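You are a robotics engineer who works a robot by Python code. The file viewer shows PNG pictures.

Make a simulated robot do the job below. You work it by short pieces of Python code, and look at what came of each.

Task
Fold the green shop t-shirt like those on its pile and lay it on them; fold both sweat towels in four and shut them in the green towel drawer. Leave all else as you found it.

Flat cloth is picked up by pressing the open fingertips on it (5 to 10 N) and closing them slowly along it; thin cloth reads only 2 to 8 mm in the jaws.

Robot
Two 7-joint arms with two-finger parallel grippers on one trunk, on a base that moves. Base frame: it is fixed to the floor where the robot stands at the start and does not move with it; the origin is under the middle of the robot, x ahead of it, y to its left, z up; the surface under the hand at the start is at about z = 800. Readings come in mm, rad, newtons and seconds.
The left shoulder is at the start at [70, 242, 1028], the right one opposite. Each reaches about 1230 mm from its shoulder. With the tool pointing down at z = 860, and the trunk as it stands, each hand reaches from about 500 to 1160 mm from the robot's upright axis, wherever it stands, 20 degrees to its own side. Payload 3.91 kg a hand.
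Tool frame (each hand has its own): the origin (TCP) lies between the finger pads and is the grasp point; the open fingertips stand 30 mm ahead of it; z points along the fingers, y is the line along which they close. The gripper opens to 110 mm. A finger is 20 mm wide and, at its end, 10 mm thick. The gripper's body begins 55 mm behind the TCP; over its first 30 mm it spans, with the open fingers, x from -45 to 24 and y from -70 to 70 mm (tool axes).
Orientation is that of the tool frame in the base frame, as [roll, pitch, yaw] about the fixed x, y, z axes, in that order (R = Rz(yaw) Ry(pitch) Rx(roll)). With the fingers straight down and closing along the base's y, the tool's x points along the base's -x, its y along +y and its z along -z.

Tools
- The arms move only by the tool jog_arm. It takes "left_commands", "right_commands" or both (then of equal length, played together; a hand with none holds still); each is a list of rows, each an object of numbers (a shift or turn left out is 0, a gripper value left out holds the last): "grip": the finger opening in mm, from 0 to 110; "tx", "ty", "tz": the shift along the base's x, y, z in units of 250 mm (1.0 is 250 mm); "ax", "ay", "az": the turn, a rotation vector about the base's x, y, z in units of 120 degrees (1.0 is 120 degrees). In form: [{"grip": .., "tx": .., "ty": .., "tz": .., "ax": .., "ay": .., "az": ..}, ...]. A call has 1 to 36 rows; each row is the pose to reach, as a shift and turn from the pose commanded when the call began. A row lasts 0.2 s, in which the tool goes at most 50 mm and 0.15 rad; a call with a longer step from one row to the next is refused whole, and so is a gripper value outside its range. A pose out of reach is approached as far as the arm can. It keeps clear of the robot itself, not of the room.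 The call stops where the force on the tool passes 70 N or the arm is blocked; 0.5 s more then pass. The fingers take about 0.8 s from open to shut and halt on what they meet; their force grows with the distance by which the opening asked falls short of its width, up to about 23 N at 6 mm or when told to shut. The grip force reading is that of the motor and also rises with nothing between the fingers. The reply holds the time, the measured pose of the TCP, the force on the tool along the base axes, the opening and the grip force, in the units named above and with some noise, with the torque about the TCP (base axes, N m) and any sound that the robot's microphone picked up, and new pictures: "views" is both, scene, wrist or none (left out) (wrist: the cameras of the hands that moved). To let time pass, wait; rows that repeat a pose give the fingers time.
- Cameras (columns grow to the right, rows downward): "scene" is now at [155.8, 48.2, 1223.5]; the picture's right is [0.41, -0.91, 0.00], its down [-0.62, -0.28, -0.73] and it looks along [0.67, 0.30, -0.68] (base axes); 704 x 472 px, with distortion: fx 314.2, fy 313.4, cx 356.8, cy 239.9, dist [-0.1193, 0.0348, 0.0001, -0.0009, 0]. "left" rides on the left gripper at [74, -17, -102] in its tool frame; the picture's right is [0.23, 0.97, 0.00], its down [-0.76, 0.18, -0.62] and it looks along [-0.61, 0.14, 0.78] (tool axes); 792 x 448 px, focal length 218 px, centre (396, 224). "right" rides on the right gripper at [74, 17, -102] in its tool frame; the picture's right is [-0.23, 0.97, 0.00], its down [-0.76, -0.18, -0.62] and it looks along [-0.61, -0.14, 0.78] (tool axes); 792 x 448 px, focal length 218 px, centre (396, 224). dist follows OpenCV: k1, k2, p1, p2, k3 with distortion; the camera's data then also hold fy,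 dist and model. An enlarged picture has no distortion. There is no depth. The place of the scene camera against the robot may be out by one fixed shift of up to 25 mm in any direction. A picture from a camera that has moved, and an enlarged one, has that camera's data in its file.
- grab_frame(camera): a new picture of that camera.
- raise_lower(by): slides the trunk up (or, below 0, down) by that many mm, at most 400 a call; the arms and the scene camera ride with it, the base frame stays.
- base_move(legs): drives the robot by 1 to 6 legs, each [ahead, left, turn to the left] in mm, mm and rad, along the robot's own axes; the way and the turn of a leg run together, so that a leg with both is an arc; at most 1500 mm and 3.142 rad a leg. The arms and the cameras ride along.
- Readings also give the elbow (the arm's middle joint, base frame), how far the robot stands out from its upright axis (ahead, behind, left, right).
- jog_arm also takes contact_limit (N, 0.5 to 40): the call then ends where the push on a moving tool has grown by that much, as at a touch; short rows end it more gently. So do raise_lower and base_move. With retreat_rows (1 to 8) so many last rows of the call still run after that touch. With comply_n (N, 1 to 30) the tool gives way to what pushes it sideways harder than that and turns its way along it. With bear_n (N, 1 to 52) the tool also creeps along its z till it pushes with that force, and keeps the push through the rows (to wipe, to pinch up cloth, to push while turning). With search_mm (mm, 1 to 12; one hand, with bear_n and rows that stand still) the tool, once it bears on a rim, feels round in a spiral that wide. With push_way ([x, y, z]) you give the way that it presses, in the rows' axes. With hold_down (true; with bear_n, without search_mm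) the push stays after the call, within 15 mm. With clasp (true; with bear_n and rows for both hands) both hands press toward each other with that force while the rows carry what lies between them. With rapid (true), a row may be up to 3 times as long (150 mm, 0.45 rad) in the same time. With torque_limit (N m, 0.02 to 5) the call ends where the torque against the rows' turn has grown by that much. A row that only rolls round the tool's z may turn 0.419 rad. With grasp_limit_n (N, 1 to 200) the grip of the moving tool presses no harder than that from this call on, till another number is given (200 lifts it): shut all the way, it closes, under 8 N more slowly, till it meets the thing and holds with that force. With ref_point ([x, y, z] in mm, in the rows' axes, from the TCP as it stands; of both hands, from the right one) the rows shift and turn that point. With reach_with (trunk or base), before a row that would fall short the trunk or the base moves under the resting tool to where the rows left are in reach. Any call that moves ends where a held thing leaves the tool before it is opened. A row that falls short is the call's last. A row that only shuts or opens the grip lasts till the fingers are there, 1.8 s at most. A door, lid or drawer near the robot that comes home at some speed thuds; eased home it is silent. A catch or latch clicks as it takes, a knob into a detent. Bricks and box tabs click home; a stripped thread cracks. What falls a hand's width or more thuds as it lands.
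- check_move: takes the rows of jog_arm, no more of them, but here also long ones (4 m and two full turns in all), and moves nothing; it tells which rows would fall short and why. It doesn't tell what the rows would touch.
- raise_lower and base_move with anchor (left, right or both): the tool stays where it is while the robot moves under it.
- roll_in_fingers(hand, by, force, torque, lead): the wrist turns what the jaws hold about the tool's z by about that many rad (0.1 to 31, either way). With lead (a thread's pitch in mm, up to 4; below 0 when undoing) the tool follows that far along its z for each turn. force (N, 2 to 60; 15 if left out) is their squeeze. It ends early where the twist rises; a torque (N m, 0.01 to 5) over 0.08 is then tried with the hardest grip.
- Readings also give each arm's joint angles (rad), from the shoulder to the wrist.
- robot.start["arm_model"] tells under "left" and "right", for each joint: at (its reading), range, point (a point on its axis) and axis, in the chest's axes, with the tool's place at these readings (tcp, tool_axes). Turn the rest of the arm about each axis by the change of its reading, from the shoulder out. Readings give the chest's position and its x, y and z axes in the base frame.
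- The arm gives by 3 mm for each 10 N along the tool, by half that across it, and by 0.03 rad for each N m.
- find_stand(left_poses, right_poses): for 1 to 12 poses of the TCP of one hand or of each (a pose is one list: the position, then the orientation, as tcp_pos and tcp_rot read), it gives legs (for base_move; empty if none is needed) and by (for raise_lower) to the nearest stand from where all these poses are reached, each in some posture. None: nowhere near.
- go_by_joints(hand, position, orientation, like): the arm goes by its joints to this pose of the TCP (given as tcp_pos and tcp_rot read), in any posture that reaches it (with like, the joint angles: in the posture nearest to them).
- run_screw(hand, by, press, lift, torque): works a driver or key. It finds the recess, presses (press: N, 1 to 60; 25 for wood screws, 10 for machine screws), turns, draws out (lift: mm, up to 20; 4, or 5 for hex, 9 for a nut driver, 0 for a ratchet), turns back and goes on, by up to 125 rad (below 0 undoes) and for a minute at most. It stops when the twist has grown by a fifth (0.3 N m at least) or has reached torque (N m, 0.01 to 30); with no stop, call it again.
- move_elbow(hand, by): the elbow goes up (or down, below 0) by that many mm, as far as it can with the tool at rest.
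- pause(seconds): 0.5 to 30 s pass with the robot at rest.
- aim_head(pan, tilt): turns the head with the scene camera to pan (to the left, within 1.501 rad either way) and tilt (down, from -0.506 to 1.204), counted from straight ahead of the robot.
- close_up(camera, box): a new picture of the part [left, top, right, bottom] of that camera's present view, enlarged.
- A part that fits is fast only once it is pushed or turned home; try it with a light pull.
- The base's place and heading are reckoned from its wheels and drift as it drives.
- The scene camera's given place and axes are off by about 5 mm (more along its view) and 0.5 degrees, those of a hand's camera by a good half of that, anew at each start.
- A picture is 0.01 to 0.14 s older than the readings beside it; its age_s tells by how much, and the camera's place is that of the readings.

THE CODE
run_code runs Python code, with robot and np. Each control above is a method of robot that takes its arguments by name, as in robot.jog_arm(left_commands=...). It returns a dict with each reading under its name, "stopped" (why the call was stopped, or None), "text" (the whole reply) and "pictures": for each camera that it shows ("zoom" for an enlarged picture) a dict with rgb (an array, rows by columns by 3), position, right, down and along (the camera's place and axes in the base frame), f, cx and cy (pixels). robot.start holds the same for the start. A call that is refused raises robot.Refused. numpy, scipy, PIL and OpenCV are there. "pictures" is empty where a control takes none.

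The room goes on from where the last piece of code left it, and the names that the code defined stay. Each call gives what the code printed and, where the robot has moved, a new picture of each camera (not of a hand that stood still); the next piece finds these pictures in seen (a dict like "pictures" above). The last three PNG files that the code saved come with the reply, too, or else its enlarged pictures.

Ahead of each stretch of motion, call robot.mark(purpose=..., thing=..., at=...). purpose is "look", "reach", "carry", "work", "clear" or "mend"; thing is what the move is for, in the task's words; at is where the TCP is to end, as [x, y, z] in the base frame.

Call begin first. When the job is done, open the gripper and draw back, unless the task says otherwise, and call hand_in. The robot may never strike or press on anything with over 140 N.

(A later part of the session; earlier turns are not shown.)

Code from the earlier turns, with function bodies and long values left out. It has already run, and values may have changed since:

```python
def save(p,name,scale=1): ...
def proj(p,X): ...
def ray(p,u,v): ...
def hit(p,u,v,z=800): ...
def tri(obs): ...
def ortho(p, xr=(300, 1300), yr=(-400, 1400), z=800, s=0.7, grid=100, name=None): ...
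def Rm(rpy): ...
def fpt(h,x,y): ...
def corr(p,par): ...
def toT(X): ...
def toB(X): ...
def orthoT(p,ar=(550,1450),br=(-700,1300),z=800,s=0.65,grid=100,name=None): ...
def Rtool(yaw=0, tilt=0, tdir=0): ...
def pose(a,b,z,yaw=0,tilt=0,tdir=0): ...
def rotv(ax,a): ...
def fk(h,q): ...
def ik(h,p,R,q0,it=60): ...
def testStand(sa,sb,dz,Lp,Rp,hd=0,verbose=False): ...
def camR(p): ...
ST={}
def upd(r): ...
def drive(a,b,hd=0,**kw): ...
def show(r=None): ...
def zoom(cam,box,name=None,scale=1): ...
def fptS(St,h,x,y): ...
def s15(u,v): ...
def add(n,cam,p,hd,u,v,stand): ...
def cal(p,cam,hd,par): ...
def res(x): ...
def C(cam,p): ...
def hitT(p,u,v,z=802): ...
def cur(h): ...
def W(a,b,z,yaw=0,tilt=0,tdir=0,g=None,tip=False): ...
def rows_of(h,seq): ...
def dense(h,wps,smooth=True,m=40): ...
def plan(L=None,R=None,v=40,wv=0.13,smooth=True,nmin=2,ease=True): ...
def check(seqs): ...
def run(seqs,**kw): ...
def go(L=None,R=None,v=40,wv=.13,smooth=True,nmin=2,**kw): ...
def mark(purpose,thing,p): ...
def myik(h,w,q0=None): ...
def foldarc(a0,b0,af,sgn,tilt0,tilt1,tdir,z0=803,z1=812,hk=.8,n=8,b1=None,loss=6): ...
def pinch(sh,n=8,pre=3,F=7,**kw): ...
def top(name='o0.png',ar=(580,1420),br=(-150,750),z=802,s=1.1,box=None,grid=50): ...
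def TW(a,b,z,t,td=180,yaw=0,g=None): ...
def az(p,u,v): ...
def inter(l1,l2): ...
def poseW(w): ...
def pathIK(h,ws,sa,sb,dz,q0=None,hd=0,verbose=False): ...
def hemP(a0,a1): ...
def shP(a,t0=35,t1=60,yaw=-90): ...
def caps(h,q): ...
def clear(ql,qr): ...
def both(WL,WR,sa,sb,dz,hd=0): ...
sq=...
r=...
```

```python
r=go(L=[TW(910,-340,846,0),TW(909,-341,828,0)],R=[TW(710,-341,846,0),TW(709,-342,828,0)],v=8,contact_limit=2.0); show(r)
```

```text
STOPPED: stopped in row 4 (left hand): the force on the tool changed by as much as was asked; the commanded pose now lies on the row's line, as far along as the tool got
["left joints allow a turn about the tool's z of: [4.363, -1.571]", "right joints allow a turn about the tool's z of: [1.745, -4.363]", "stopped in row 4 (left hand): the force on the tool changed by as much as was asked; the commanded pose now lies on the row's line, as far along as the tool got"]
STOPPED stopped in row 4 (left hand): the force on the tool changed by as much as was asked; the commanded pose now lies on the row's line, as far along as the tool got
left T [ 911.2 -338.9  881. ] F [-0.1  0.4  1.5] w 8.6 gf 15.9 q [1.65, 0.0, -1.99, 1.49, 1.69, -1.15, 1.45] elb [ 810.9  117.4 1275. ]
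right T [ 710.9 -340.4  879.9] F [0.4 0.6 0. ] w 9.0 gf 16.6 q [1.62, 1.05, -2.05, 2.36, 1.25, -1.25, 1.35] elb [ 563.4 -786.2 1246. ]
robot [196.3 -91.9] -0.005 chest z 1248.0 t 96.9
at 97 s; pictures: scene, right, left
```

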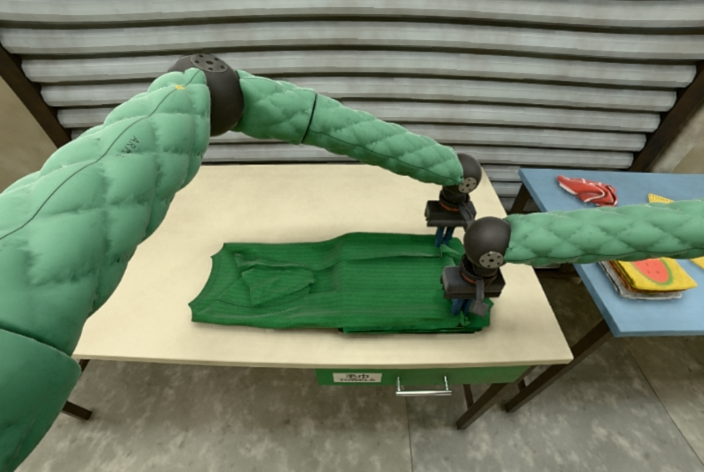

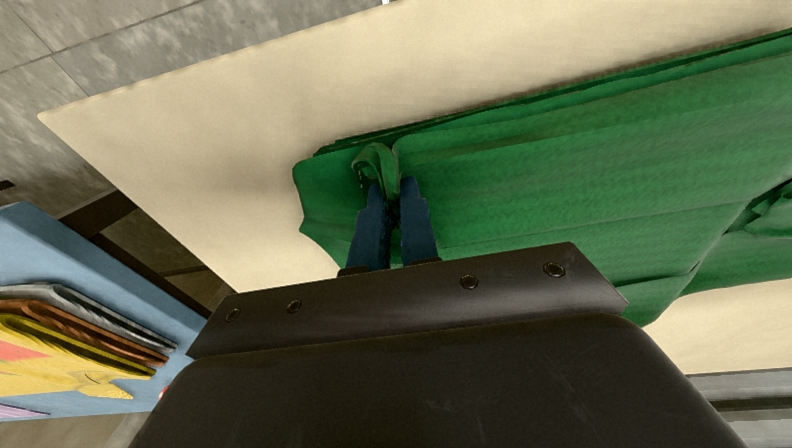

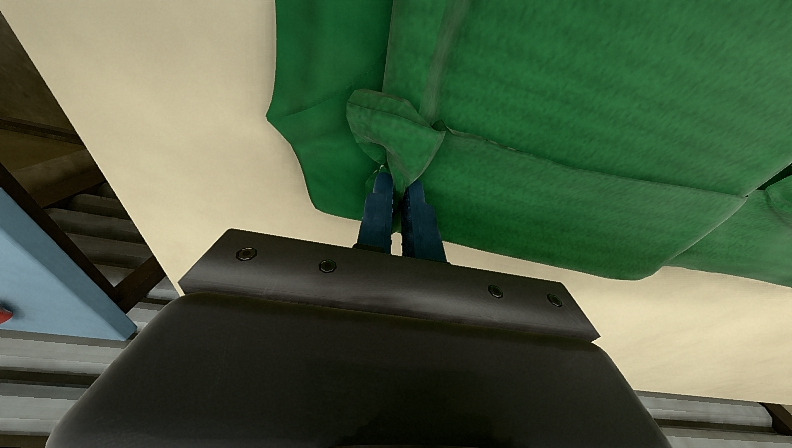

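```python
def unpinch(sh,g1,n=7,pre=3,F=2.5,**kw):
    seqs={}
    for h,d in sh.items():
        p,R,g=cur(h); d=np.r_[d,0.]; w=ST[h+'_width']
        seqs[h]=[(p,R,g)]*pre+[(p+d*(i+1)/n,R,w+(g1-w)*(i+1)/n) for i in range(n)]+[(p+d,R,g1)]
    return run(seqs,bear_n=F,**kw)
mark('clear','green shop t-shirt, hem',TW(910,-362,900,0))
r=unpinch({'left':(0,-22),'right':(0,-22)},54); show(r)
r=go(L=[TW(910,-360,890,0),TW(915,-300,950,0)],R=[TW(712,-362,890,0),TW(716,-300,950,0)],v=35); show(r)
z=zoom('scene',[180,170,520,350],'z0.png',1.4)
zz=top('o1.png',ar=(640,1040),br=(100,400),s=2.2,z=805)
```

```text
["left joints allow a turn about the tool's z of: [4.363, -1.571]", "right joints allow a turn about the tool's z of: [1.745, -4.363]"]
left T [ 911.1 -361.4  877.6] F [0.  0.1 0.2] w 54.1 gf 0.4 q [1.63, -0.04, -1.98, 1.44, 1.69, -1.17, 1.45] elb [ 809.2   95.8 1267. ]
right T [ 711.  -362.4  875.7] F [0.  1.  0.7] w 54.1 gf 0.4 q [1.61, 1.1, -2.06, 2.35, 1.25, -1.24, 1.3] elb [ 539.8 -800.7 1243. ]
robot [196.3 -91.9] -0.005 chest z 1248.1 t 99.8
["left joints allow a turn about the tool's z of: [4.363, -1.571]", "right joints allow a turn about the tool's z of: [1.571, -4.363]"]
left T [ 915.  -299.2  979.5] F [-0.2 -0.2 -0.1] w 53.8 gf 0.1 q [1.75, 0.1, -1.92, 1.6, 1.74, -1.23, 1.44] elb [ 805.2  171.7 1333. ]
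right T [ 715.7 -299.3  978.9] F [ 0.2 -0.5  0. ] w 53.8 gf 0.0 q [1.73, 0.99, -1.94, 2.4, 1.45, -1.36, 1.41] elb [ 587.2 -767.6 1288. ]
robot [196.4 -91.9] -0.005 chest z 1248.3 t 102.2
at 102 s; pictures: scene, right, left, z0.png, o1.png
```

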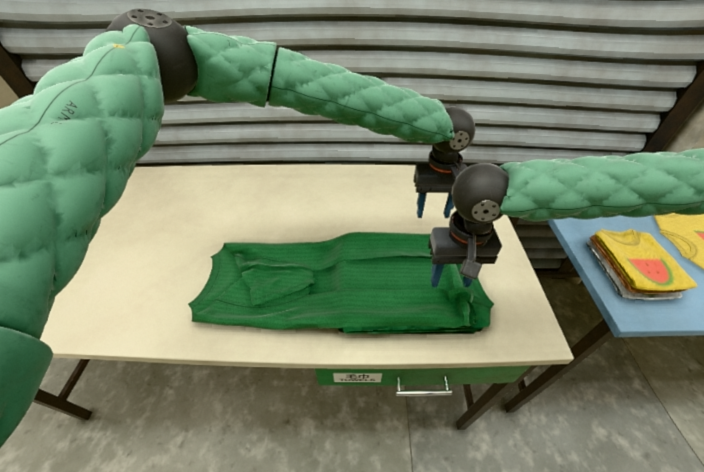

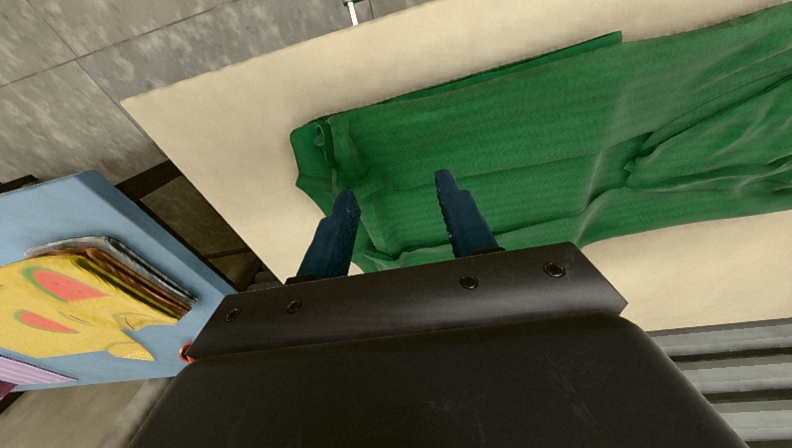

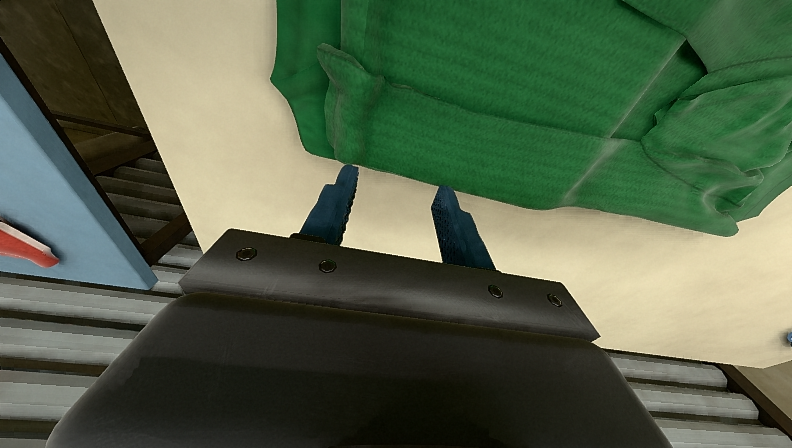

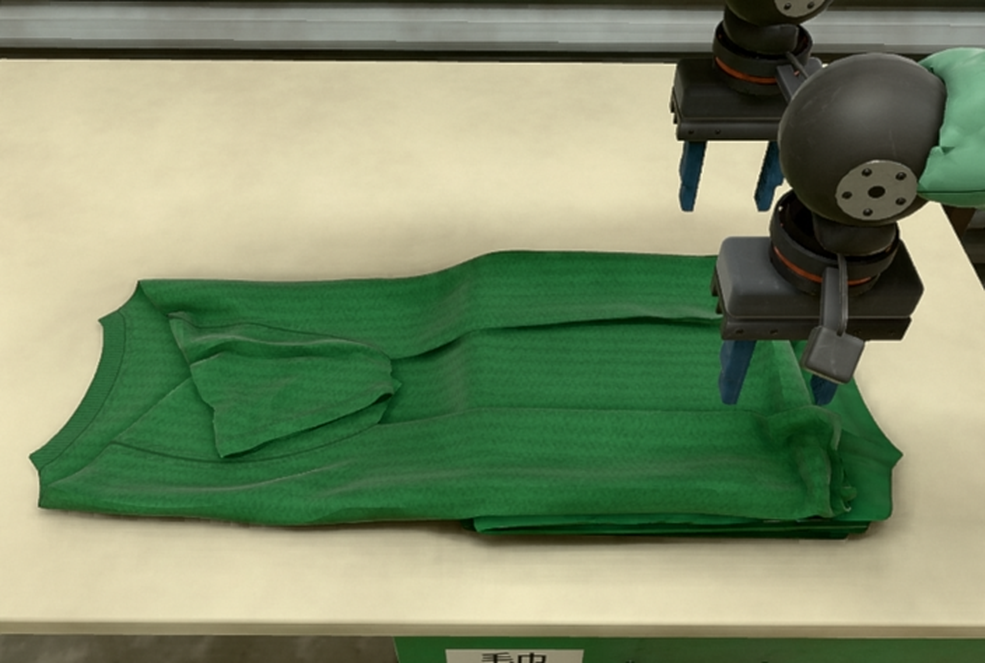

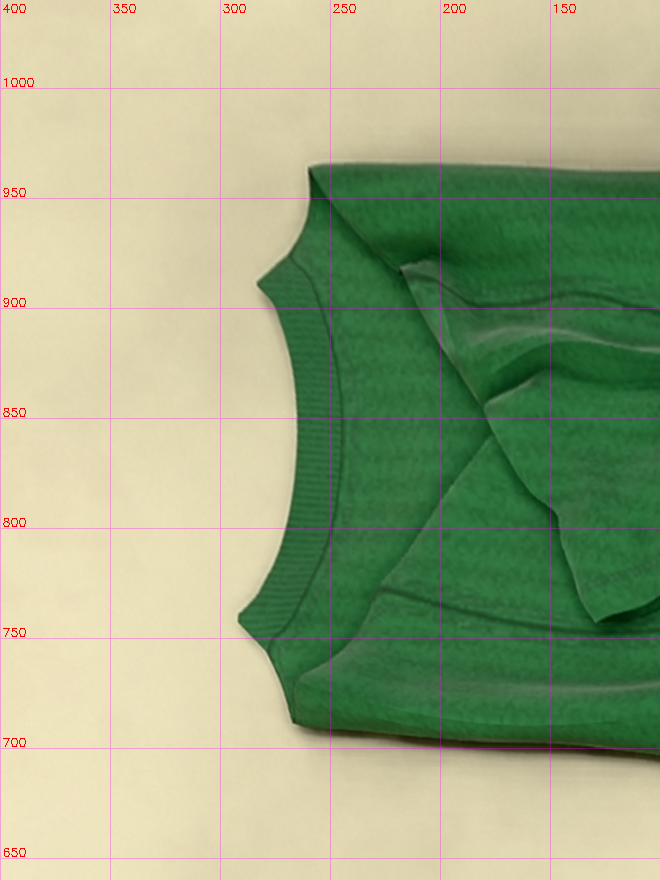

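```python
za=C('scene',zoom('scene',[430,270,510,340],'z0.png',1.2)); zb=C('right',zoom('right',[270,100,430,280],'z1.png',1.2)); zc=C('left',zoom('left',[260,0,440,180],'z2.png',1.2))
```

```text
at 102 s; pictures: z0.png, z1.png, z2.png
```

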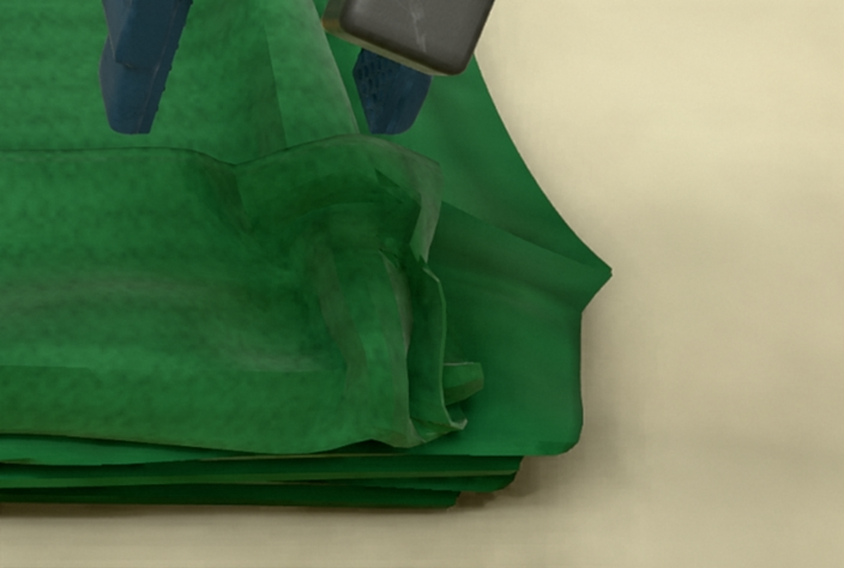

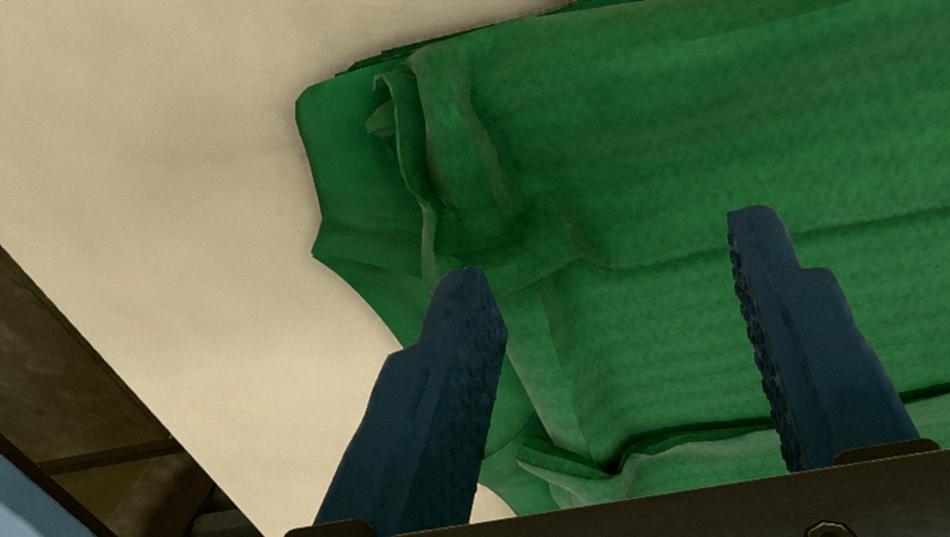

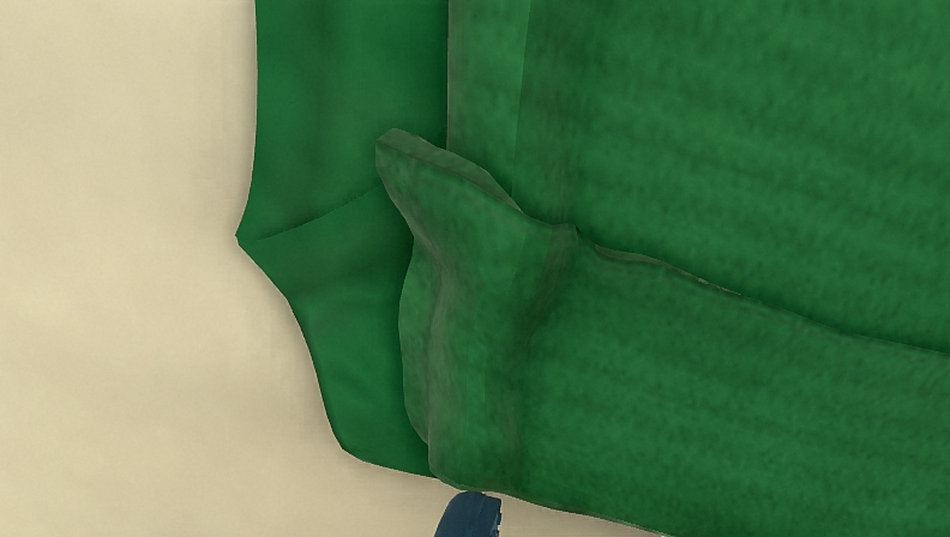

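```python
def T3(*obs,s=1.0):
    X,e=tri([(p,u/s,v/s) for p,u,v in obs]); return toT(X),e
print('far flap corner',T3((zc,378,138),(zb,516,460),s=1.2))
print('near corner',T3((za,466,427),(zb,375,80),s=1.2))
print('near body corner',T3((za,482,382),(zb,365,127),s=1.2))
print('pile neck near',T3((za,612,270),(zb,312,257),s=1.2))
print('pile corner near',T3((za,578,448),(zb,299,96),s=1.2))
print('flap edge',T3((za,425,264),(zb,424,205),s=1.2))
print('pile neck far',hitT(zc,236/1.2,236/1.2,842))
for z in (845,860,870): print(z,hitT(zc,447/1.2,50/1.2,z),hitT(zb,530/1.2,400/1.2,z),hitT(za,335/1.2,70/1.2,z))
```

```text
far flap corner (array([ 854.1, -379.7,  861. ]), [1.6, 1.6])
near corner (array([ 681. , -371.8,  850.4]), [0.5, 0.5])
near body corner (array([ 693.7, -380.2,  852.4]), [1.6, 1.6])
pile neck near (array([ 743.2, -438.4,  830.6]), [0.9, 0.9])
pile corner near (array([ 681.7, -406.3,  837.2]), [0.1, 0.1])
flap edge (array([ 716.9, -363.9,  874.8]), [0.9, 0.9])
pile neck far [ 889.5 -426.3  842. ]
845 [ 832.4 -364.7  845. ] [ 832.1 -368.7  845. ] [ 805.2 -366.8  845. ]
860 [ 833.1 -361.7  860. ] [ 819.9 -363.1  860. ] [ 794.  -360.5  860. ]
870 [ 833.4 -359.6  870. ] [ 811.7 -359.5  870. ] [ 786.4 -356.1  870. ]
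at 102 s; pictures: none, as the robot has not moved
```

```python
sL=[TW(912,-295,915,10,90,-50,g=44),TW(908,-300,868,22,90,-90,g=44),TW(908,-325,852,25,90,-90),TW(908,-360,851,25,90,-90),TW(908,-398,850,22,90,-90),TW(908,-410,880,15,90,-90),TW(910,-380,930,5,90,-90)]
sR=[TW(716,-295,915,10,90,50,g=44),TW(722,-300,868,22,90,90,g=44),TW(722,-325,850,25,90,90),TW(722,-360,849,25,90,90),TW(722,-398,847,22,90,90),TW(722,-410,880,15,90,90),TW(724,-380,930,5,90,90)]
sq=plan(L=sL,R=sR,v=18,wv=.14); print(len(sq['left']))
r=check({h:s[:36] for h,s in sq.items()})
gL=TW(925,248,803,28,270,-90); gR=TW(745,255,803,28,270,90)
r=check({'left':sL+[TW(920,0,950,10,270,-90),gL],'right':sR+[TW(735,0,950,10,270,90),gR]})
```

```text
25
every row is in reach
every row is in reach
at 102 s; pictures: scene
```

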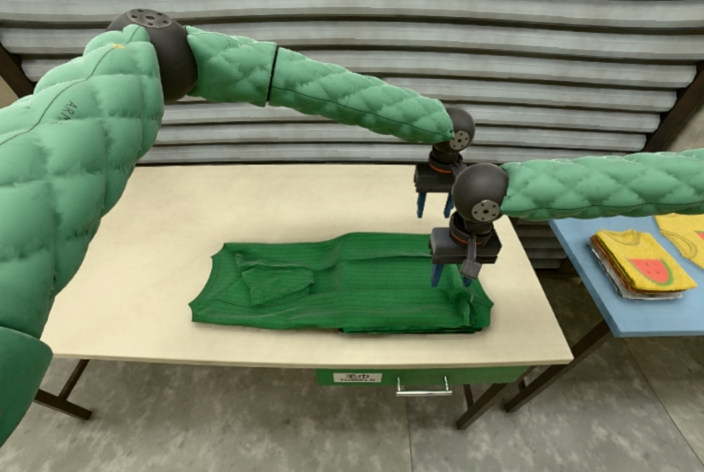

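```python
mark('work','green shop t-shirt: smooth the hem',sL[4])
r=run(sq); show(r)
z=zoom('scene',[180,170,520,350],'z0.png',1.4)
```

```text
["left joints allow a turn about the tool's z of: [2.793, -3.142]", "right joints allow a turn about the tool's z of: [3.316, -2.443]"]
left T [ 909.8 -382.4  960.3] F [-0.3 -0.1  0. ] w 45.1 gf 0.0 q [1.67, -0.06, -1.86, 1.42, 1.7, -1.37, -0.11] elb [ 805.6   81.3 1289. ]
right T [ 724.1 -382.6  960.5] F [ 0.3  0.2 -0.1] w 43.8 gf 0.0 q [1.76, 1.2, -2.01, 2.38, 1.45, -1.25, -0.41] elb [ 488.5 -826.2 1276. ]
robot [196.3 -91.9] -0.005 chest z 1247.9 t 108.2
at 108 s; pictures: scene, right, left, z0.png
```

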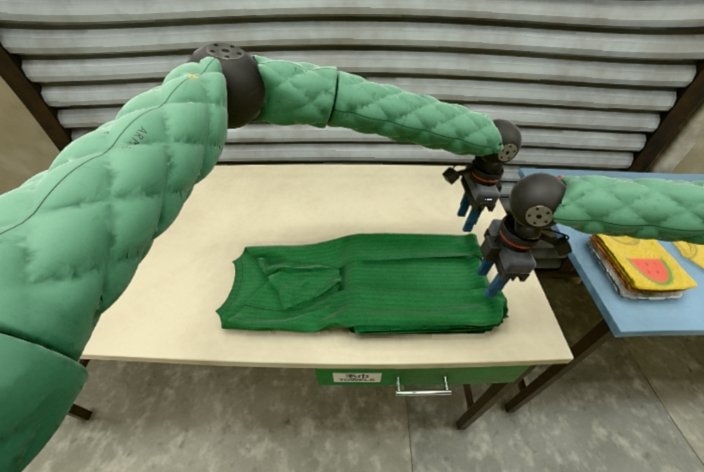

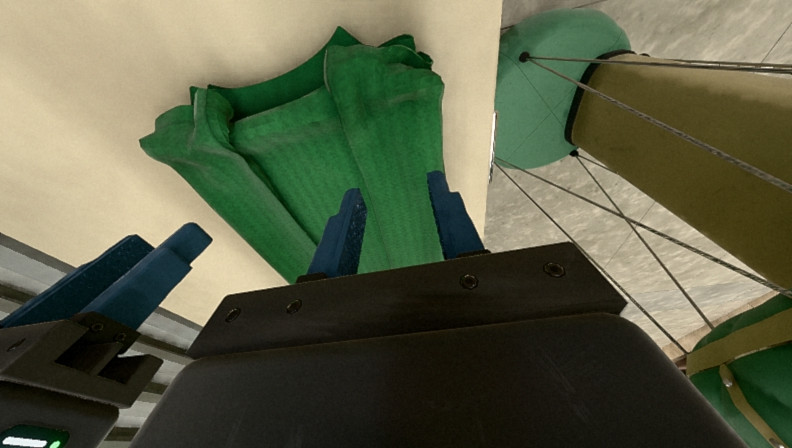

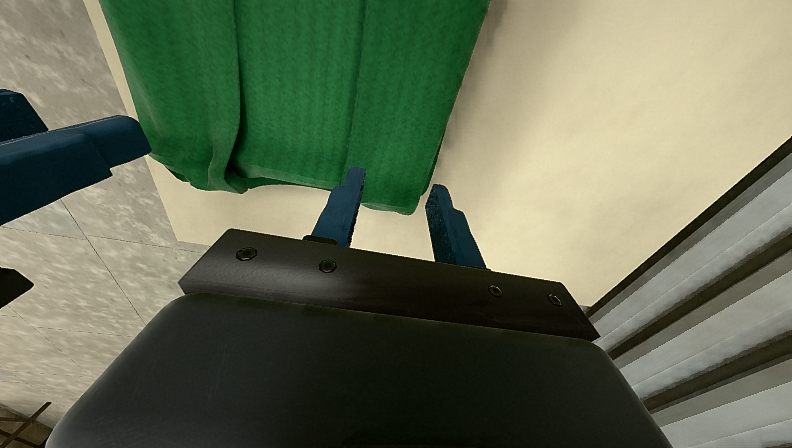

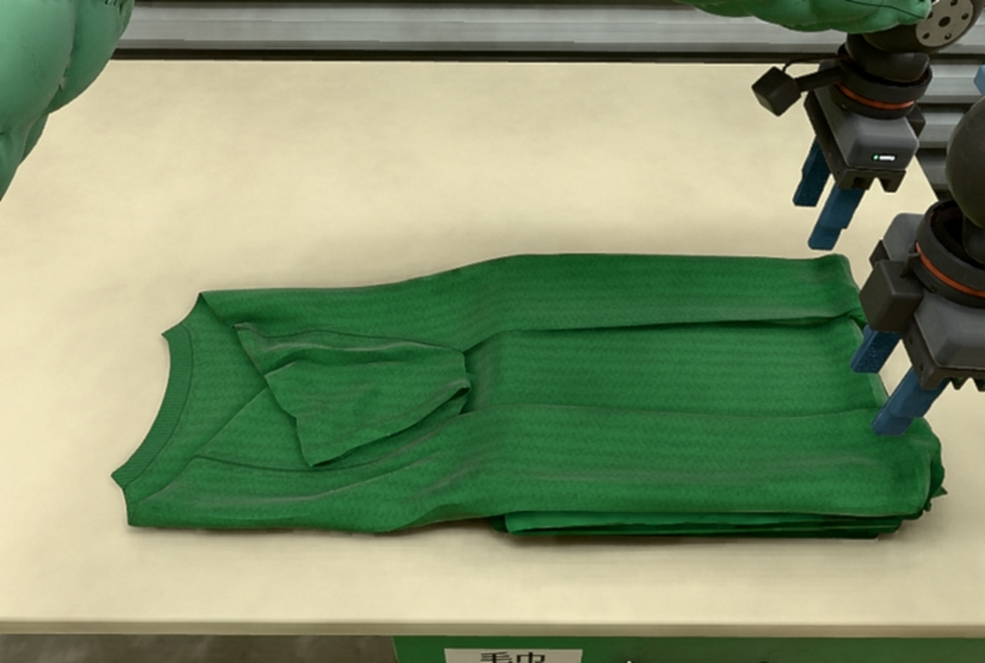

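```python
zz=top('o1.png',ar=(620,1020),br=(-520,-20),s=2,z=834)
zz=top('o2.png',ar=(640,1040),br=(30,330),s=2.2,z=805)
zb=C('right',zoom('right',[120,10,470,200],'z1.png',1.3))
```

```text
at 108 s; pictures: o1.png, o2.png, z1.png
```

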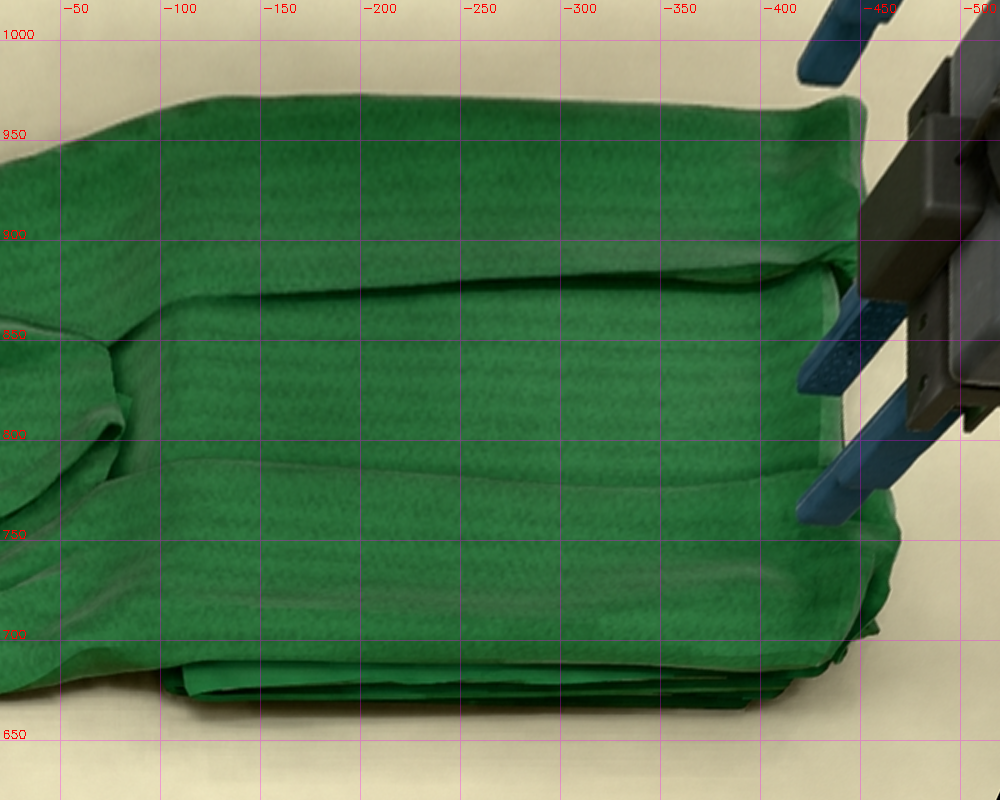

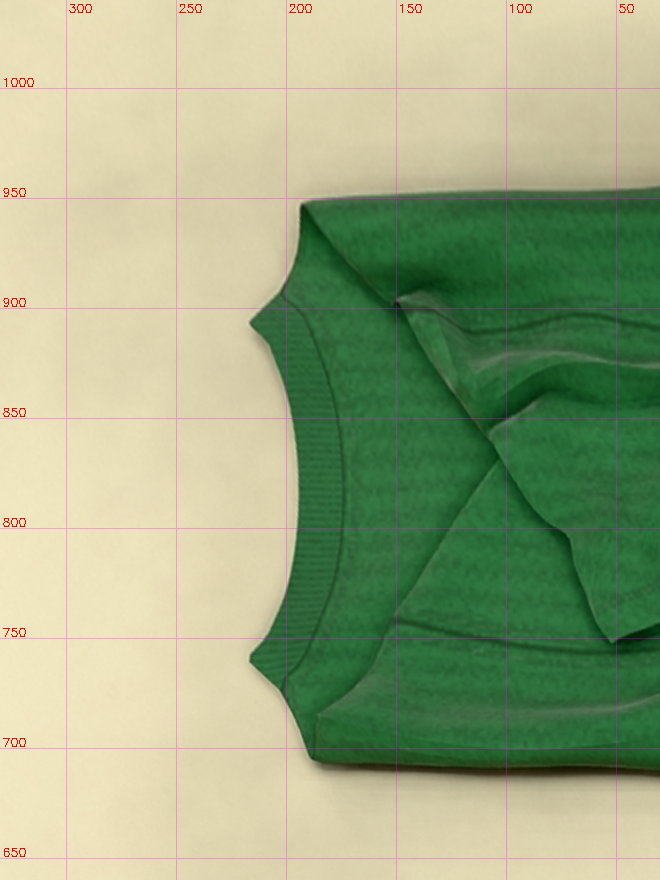

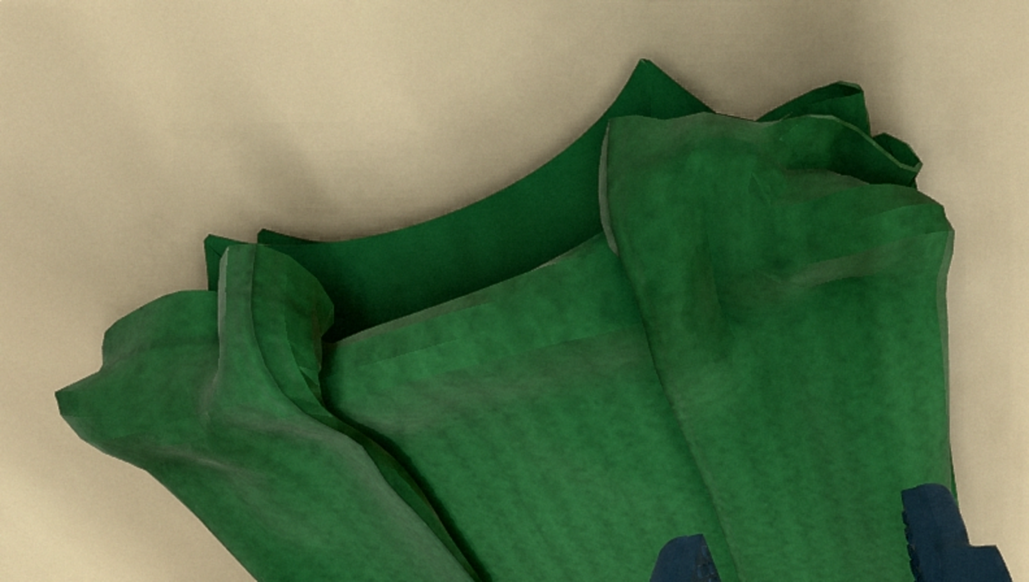

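```python
show()
gL=TW(908,177,809,28,270,-90,g=44); gR=TW(729,173,809,28,270,90,g=44)
pL=[TW(910,-100,945,5,270,-90),TW(909,130,905,22,270,-90),TW(908,180,850,28,270,-90),gL]
pR=[TW(726,-100,945,5,270,90),TW(728,126,905,22,270,90),TW(729,176,850,28,270,90),gR]
for sep in (10,14,18):
    r=check({'left':pL+[TW(908-sep,177,806,28,270,-90,g=5),TW(908-sep,230,850,28,270,-90),TW(908-sep,0,1080,0,270,-90)],'right':pR+[TW(729+sep,173,806,28,270,90,g=5),TW(729+sep,226,850,28,270,90),TW(729+sep,0,1080,0,270,90)]})
```

```text
left T [ 909.8 -382.4  960.3] F [-0.3 -0.1  0. ] w 45.1 gf 0.0 q [1.67, -0.06, -1.86, 1.42, 1.7, -1.37, -0.11] elb [ 805.6   81.3 1289. ]
right T [ 724.1 -382.6  960.5] F [ 0.3  0.2 -0.1] w 43.8 gf 0.0 q [1.76, 1.2, -2.01, 2.38, 1.45, -1.25, -0.41] elb [ 488.5 -826.2 1276. ]
robot [196.3 -91.9] -0.005 chest z 1247.9 t 108.2
every row is in reach
every row is in reach
every row is in reach
at 108 s; pictures: scene
```

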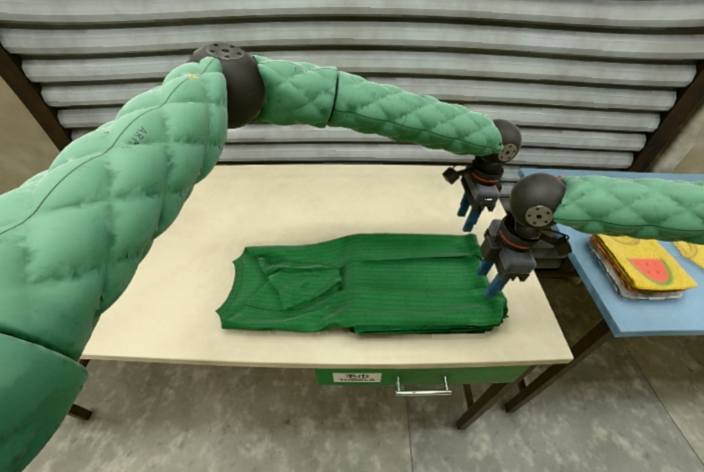

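```python
pL=[TW(910,-100,945,5,270,-90),TW(909,120,905,22,270,-90),TW(908,174,838,28,270,-90,g=44)]
pR=[TW(726,-100,945,5,270,90),TW(728,116,905,22,270,90),TW(729,170,838,28,270,90,g=44)]
mark('reach','green shop t-shirt, shoulders',TW(908,172,803,28,270,-90))
r=go(L=pL,R=pR,v=40); show(r)
pr=C('right',seen['right']); pl=C('left',seen['left'])
orthoT(pr,ar=(660,980),br=(100,260),z=804,s=2.5,grid=20,name='o0.png')
orthoT(pl,ar=(660,980),br=(100,260),z=804,s=2.5,grid=20,name='o1.png')
```

```text
["left joints allow a turn about the tool's z of: [2.094, -4.189]", "right joints allow a turn about the tool's z of: [2.793, -3.142]"]
left T [908.  187.2 864.7] F [ 0.3 -0.7  0.2] w 45.1 gf 0.0 q [1.48, 1.06, -1.87, 1.89, 1.79, -0.9, -0.9] elb [ 568.2  604.1 1212. ]
right T [729.2 183.9 864.5] F [-0.4  0.   0.2] w 43.8 gf 0.0 q [1.59, -0.22, -1.99, 1.6, 1.68, -1.62, 0.22] elb [ 788.4 -184.2 1244. ]
robot [196.3 -91.9] -0.005 chest z 1247.4 t 113.0
at 113 s; pictures: scene, right, left, o0.png, o1.png
```

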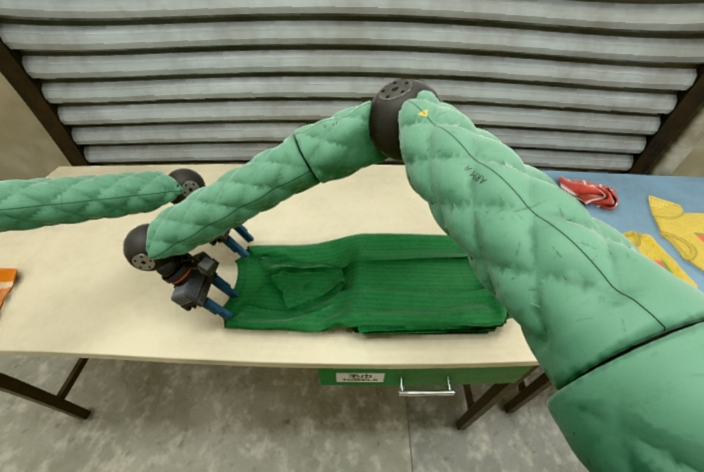

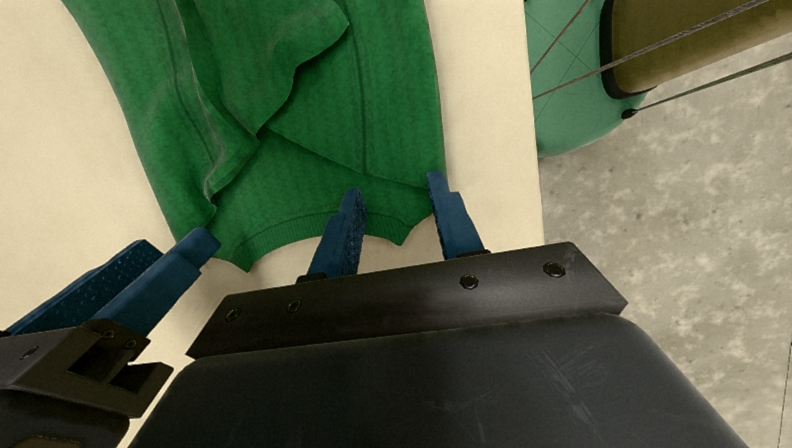

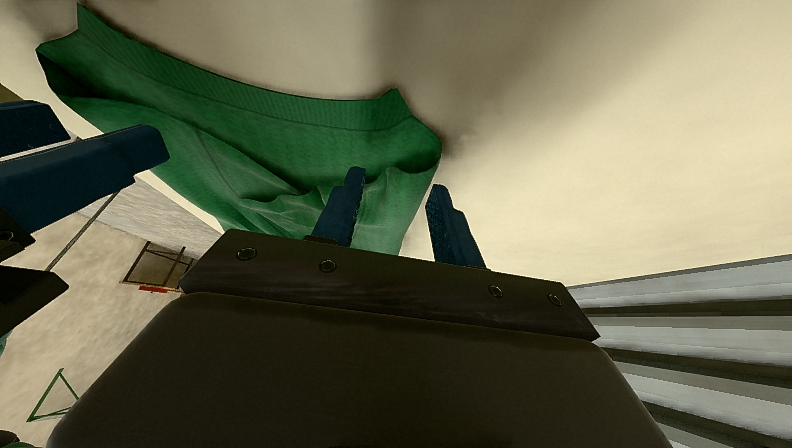

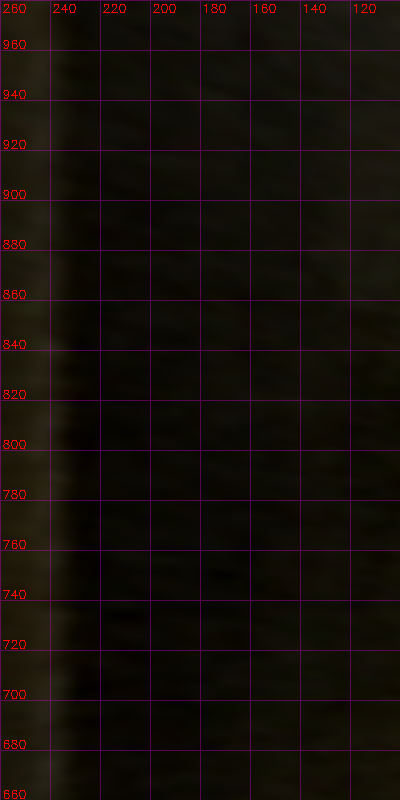

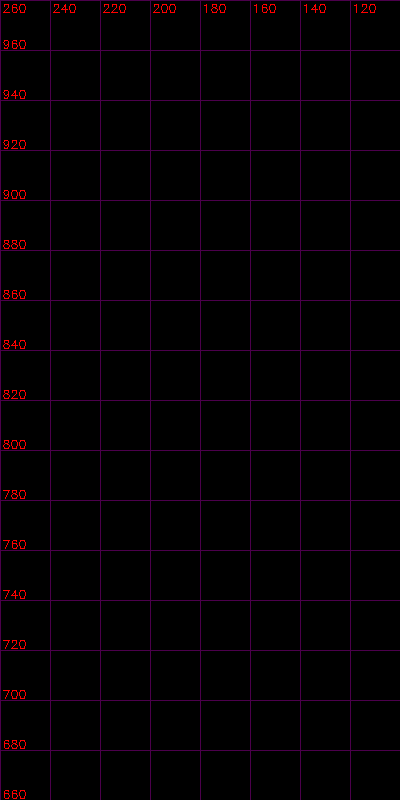

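```python
pr=C('right',seen['right']); pl=C('left',seen['left'])
print('neck near',T3((pr,402,246),(pl,79,3)),'neck far',T3((pr,248,272),(pl,397,88)))
print('near corner',hitT(pl,36,49,812),'far corner',hitT(pl,442,150,806),hitT(pl,440,152,815))
print('near side',hitT(pr,444,165,806),'far side',hitT(pr,176,238,806))
```

```text
neck near (array([738.7, 218.9, 800.7]), [1.3, 1.3]) neck far (array([895.3, 218.6, 801.1]), [0.1, 0.1])
near corner [705.2 195.1 812. ] far corner [935.8 186.  806. ] [931.9 192.8 815. ]
near side [690.5 159.  806. ] far side [953.8 170.7 806. ]
at 113 s; pictures: none, as the robot has not moved
```

```python
r=go(L=[TW(907,170,813,28,270,-90)],R=[TW(729,171,813,28,270,90)],v=20)
mark('work','green shop t-shirt: pinch shoulders',TW(897,170,807,28,270,-90))
r=pinch({'left':(-9,0),'right':(9,0)},pre=5,F=7,n=8,push_way=[0,0,-1]); show(r)
z=zoom('right',[300,120,500,260],'z0.png');z=zoom('left',[300,90,500,230],'z1.png')
```

```text
["left joints allow a turn about the tool's z of: [2.094, -4.189]", "right joints allow a turn about the tool's z of: [2.793, -3.142]"]
["left joints allow a turn about the tool's z of: [2.094, -4.189]", "right joints allow a turn about the tool's z of: [2.793, -3.142]"]
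left T [898.1 183.7 834.5] F [ 0.6 -0.1  6.3] w 3.8 gf 23.1 q [1.43, 1.06, -1.86, 1.88, 1.76, -0.84, -0.9] elb [ 566.   603.7 1196. ]
right T [738.1 185.8 833.2] F [-0.3 -1.6  8.1] w 3.5 gf 23.3 q [1.55, -0.23, -2.02, 1.54, 1.65, -1.61, 0.2] elb [ 786.2 -178.2 1220. ]
robot [196.3 -91.9] -0.005 chest z 1247.6 t 117.5
at 118 s; pictures: scene, right, left, z0.png, z1.png
```

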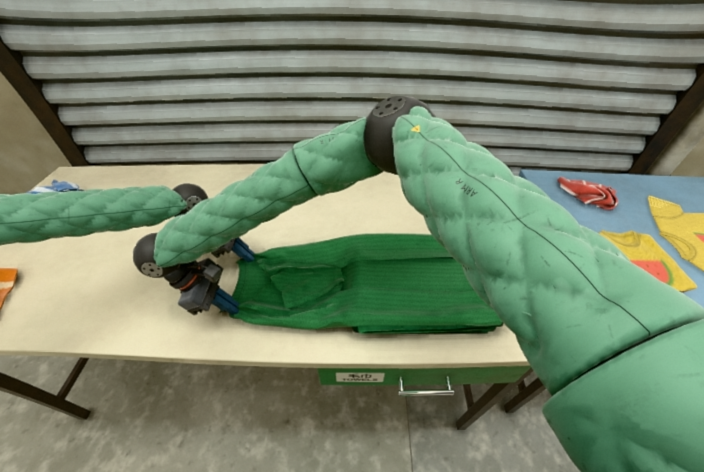

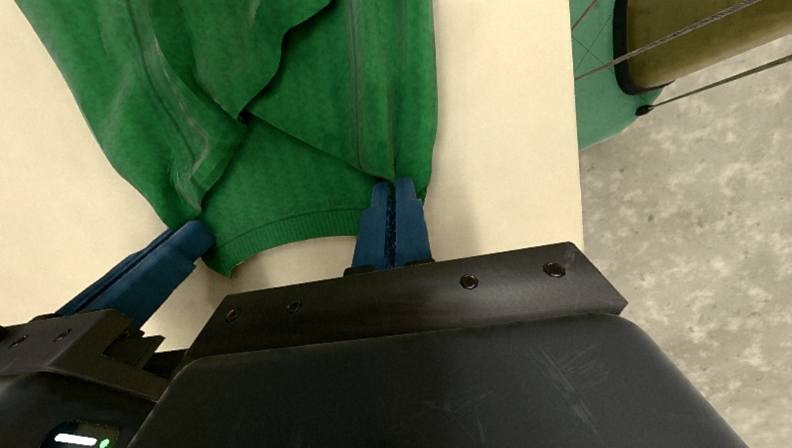

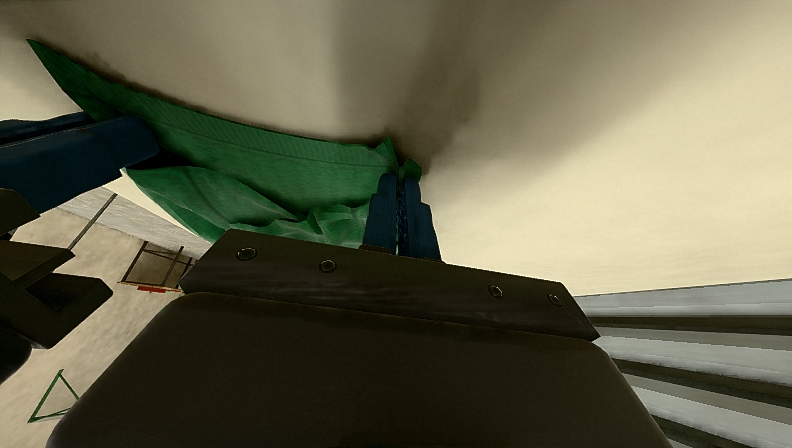

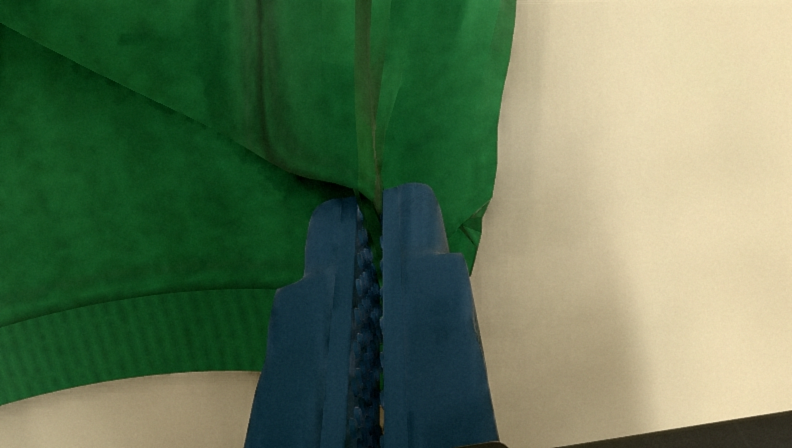

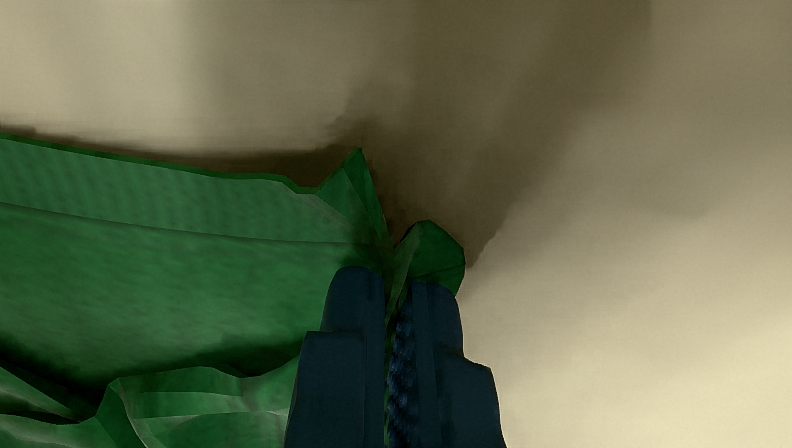

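```python
mark('mend','green shop t-shirt: draw the hem back onto the pile',TW(897,215,835,26,270,-90))
r=go(L=[TW(898,185,822,28,270,-90),TW(898,213,835,26,270,-90)],R=[TW(738,186,822,28,270,90),TW(738,214,835,26,270,90)],v=14); show(r)
z=zoom('scene',[180,190,530,350],'z0.png',1.4)
zz=top('o1.png',ar=(620,1020),br=(-520,-20),s=2,z=834)
```

```text
["left joints allow a turn about the tool's z of: [1.92, -4.189]", "right joints allow a turn about the tool's z of: [2.793, -3.142]"]
left T [897.3 226.4 858.9] F [-0.3 -1.  -0.1] w 3.8 gf 23.2 q [1.48, 1.11, -1.87, 1.89, 1.78, -0.92, -0.93] elb [ 542.1  620.9 1214. ]
right T [737.9 226.1 859.7] F [ 0.4 -0.5 -0.2] w 3.5 gf 22.6 q [1.56, -0.27, -1.97, 1.5, 1.67, -1.61, 0.17] elb [ 779.3 -157.1 1230. ]
robot [196.3 -91.9] -0.005 chest z 1248.6 t 119.3
at 120 s; pictures: scene, right, left, z0.png, o1.png
```

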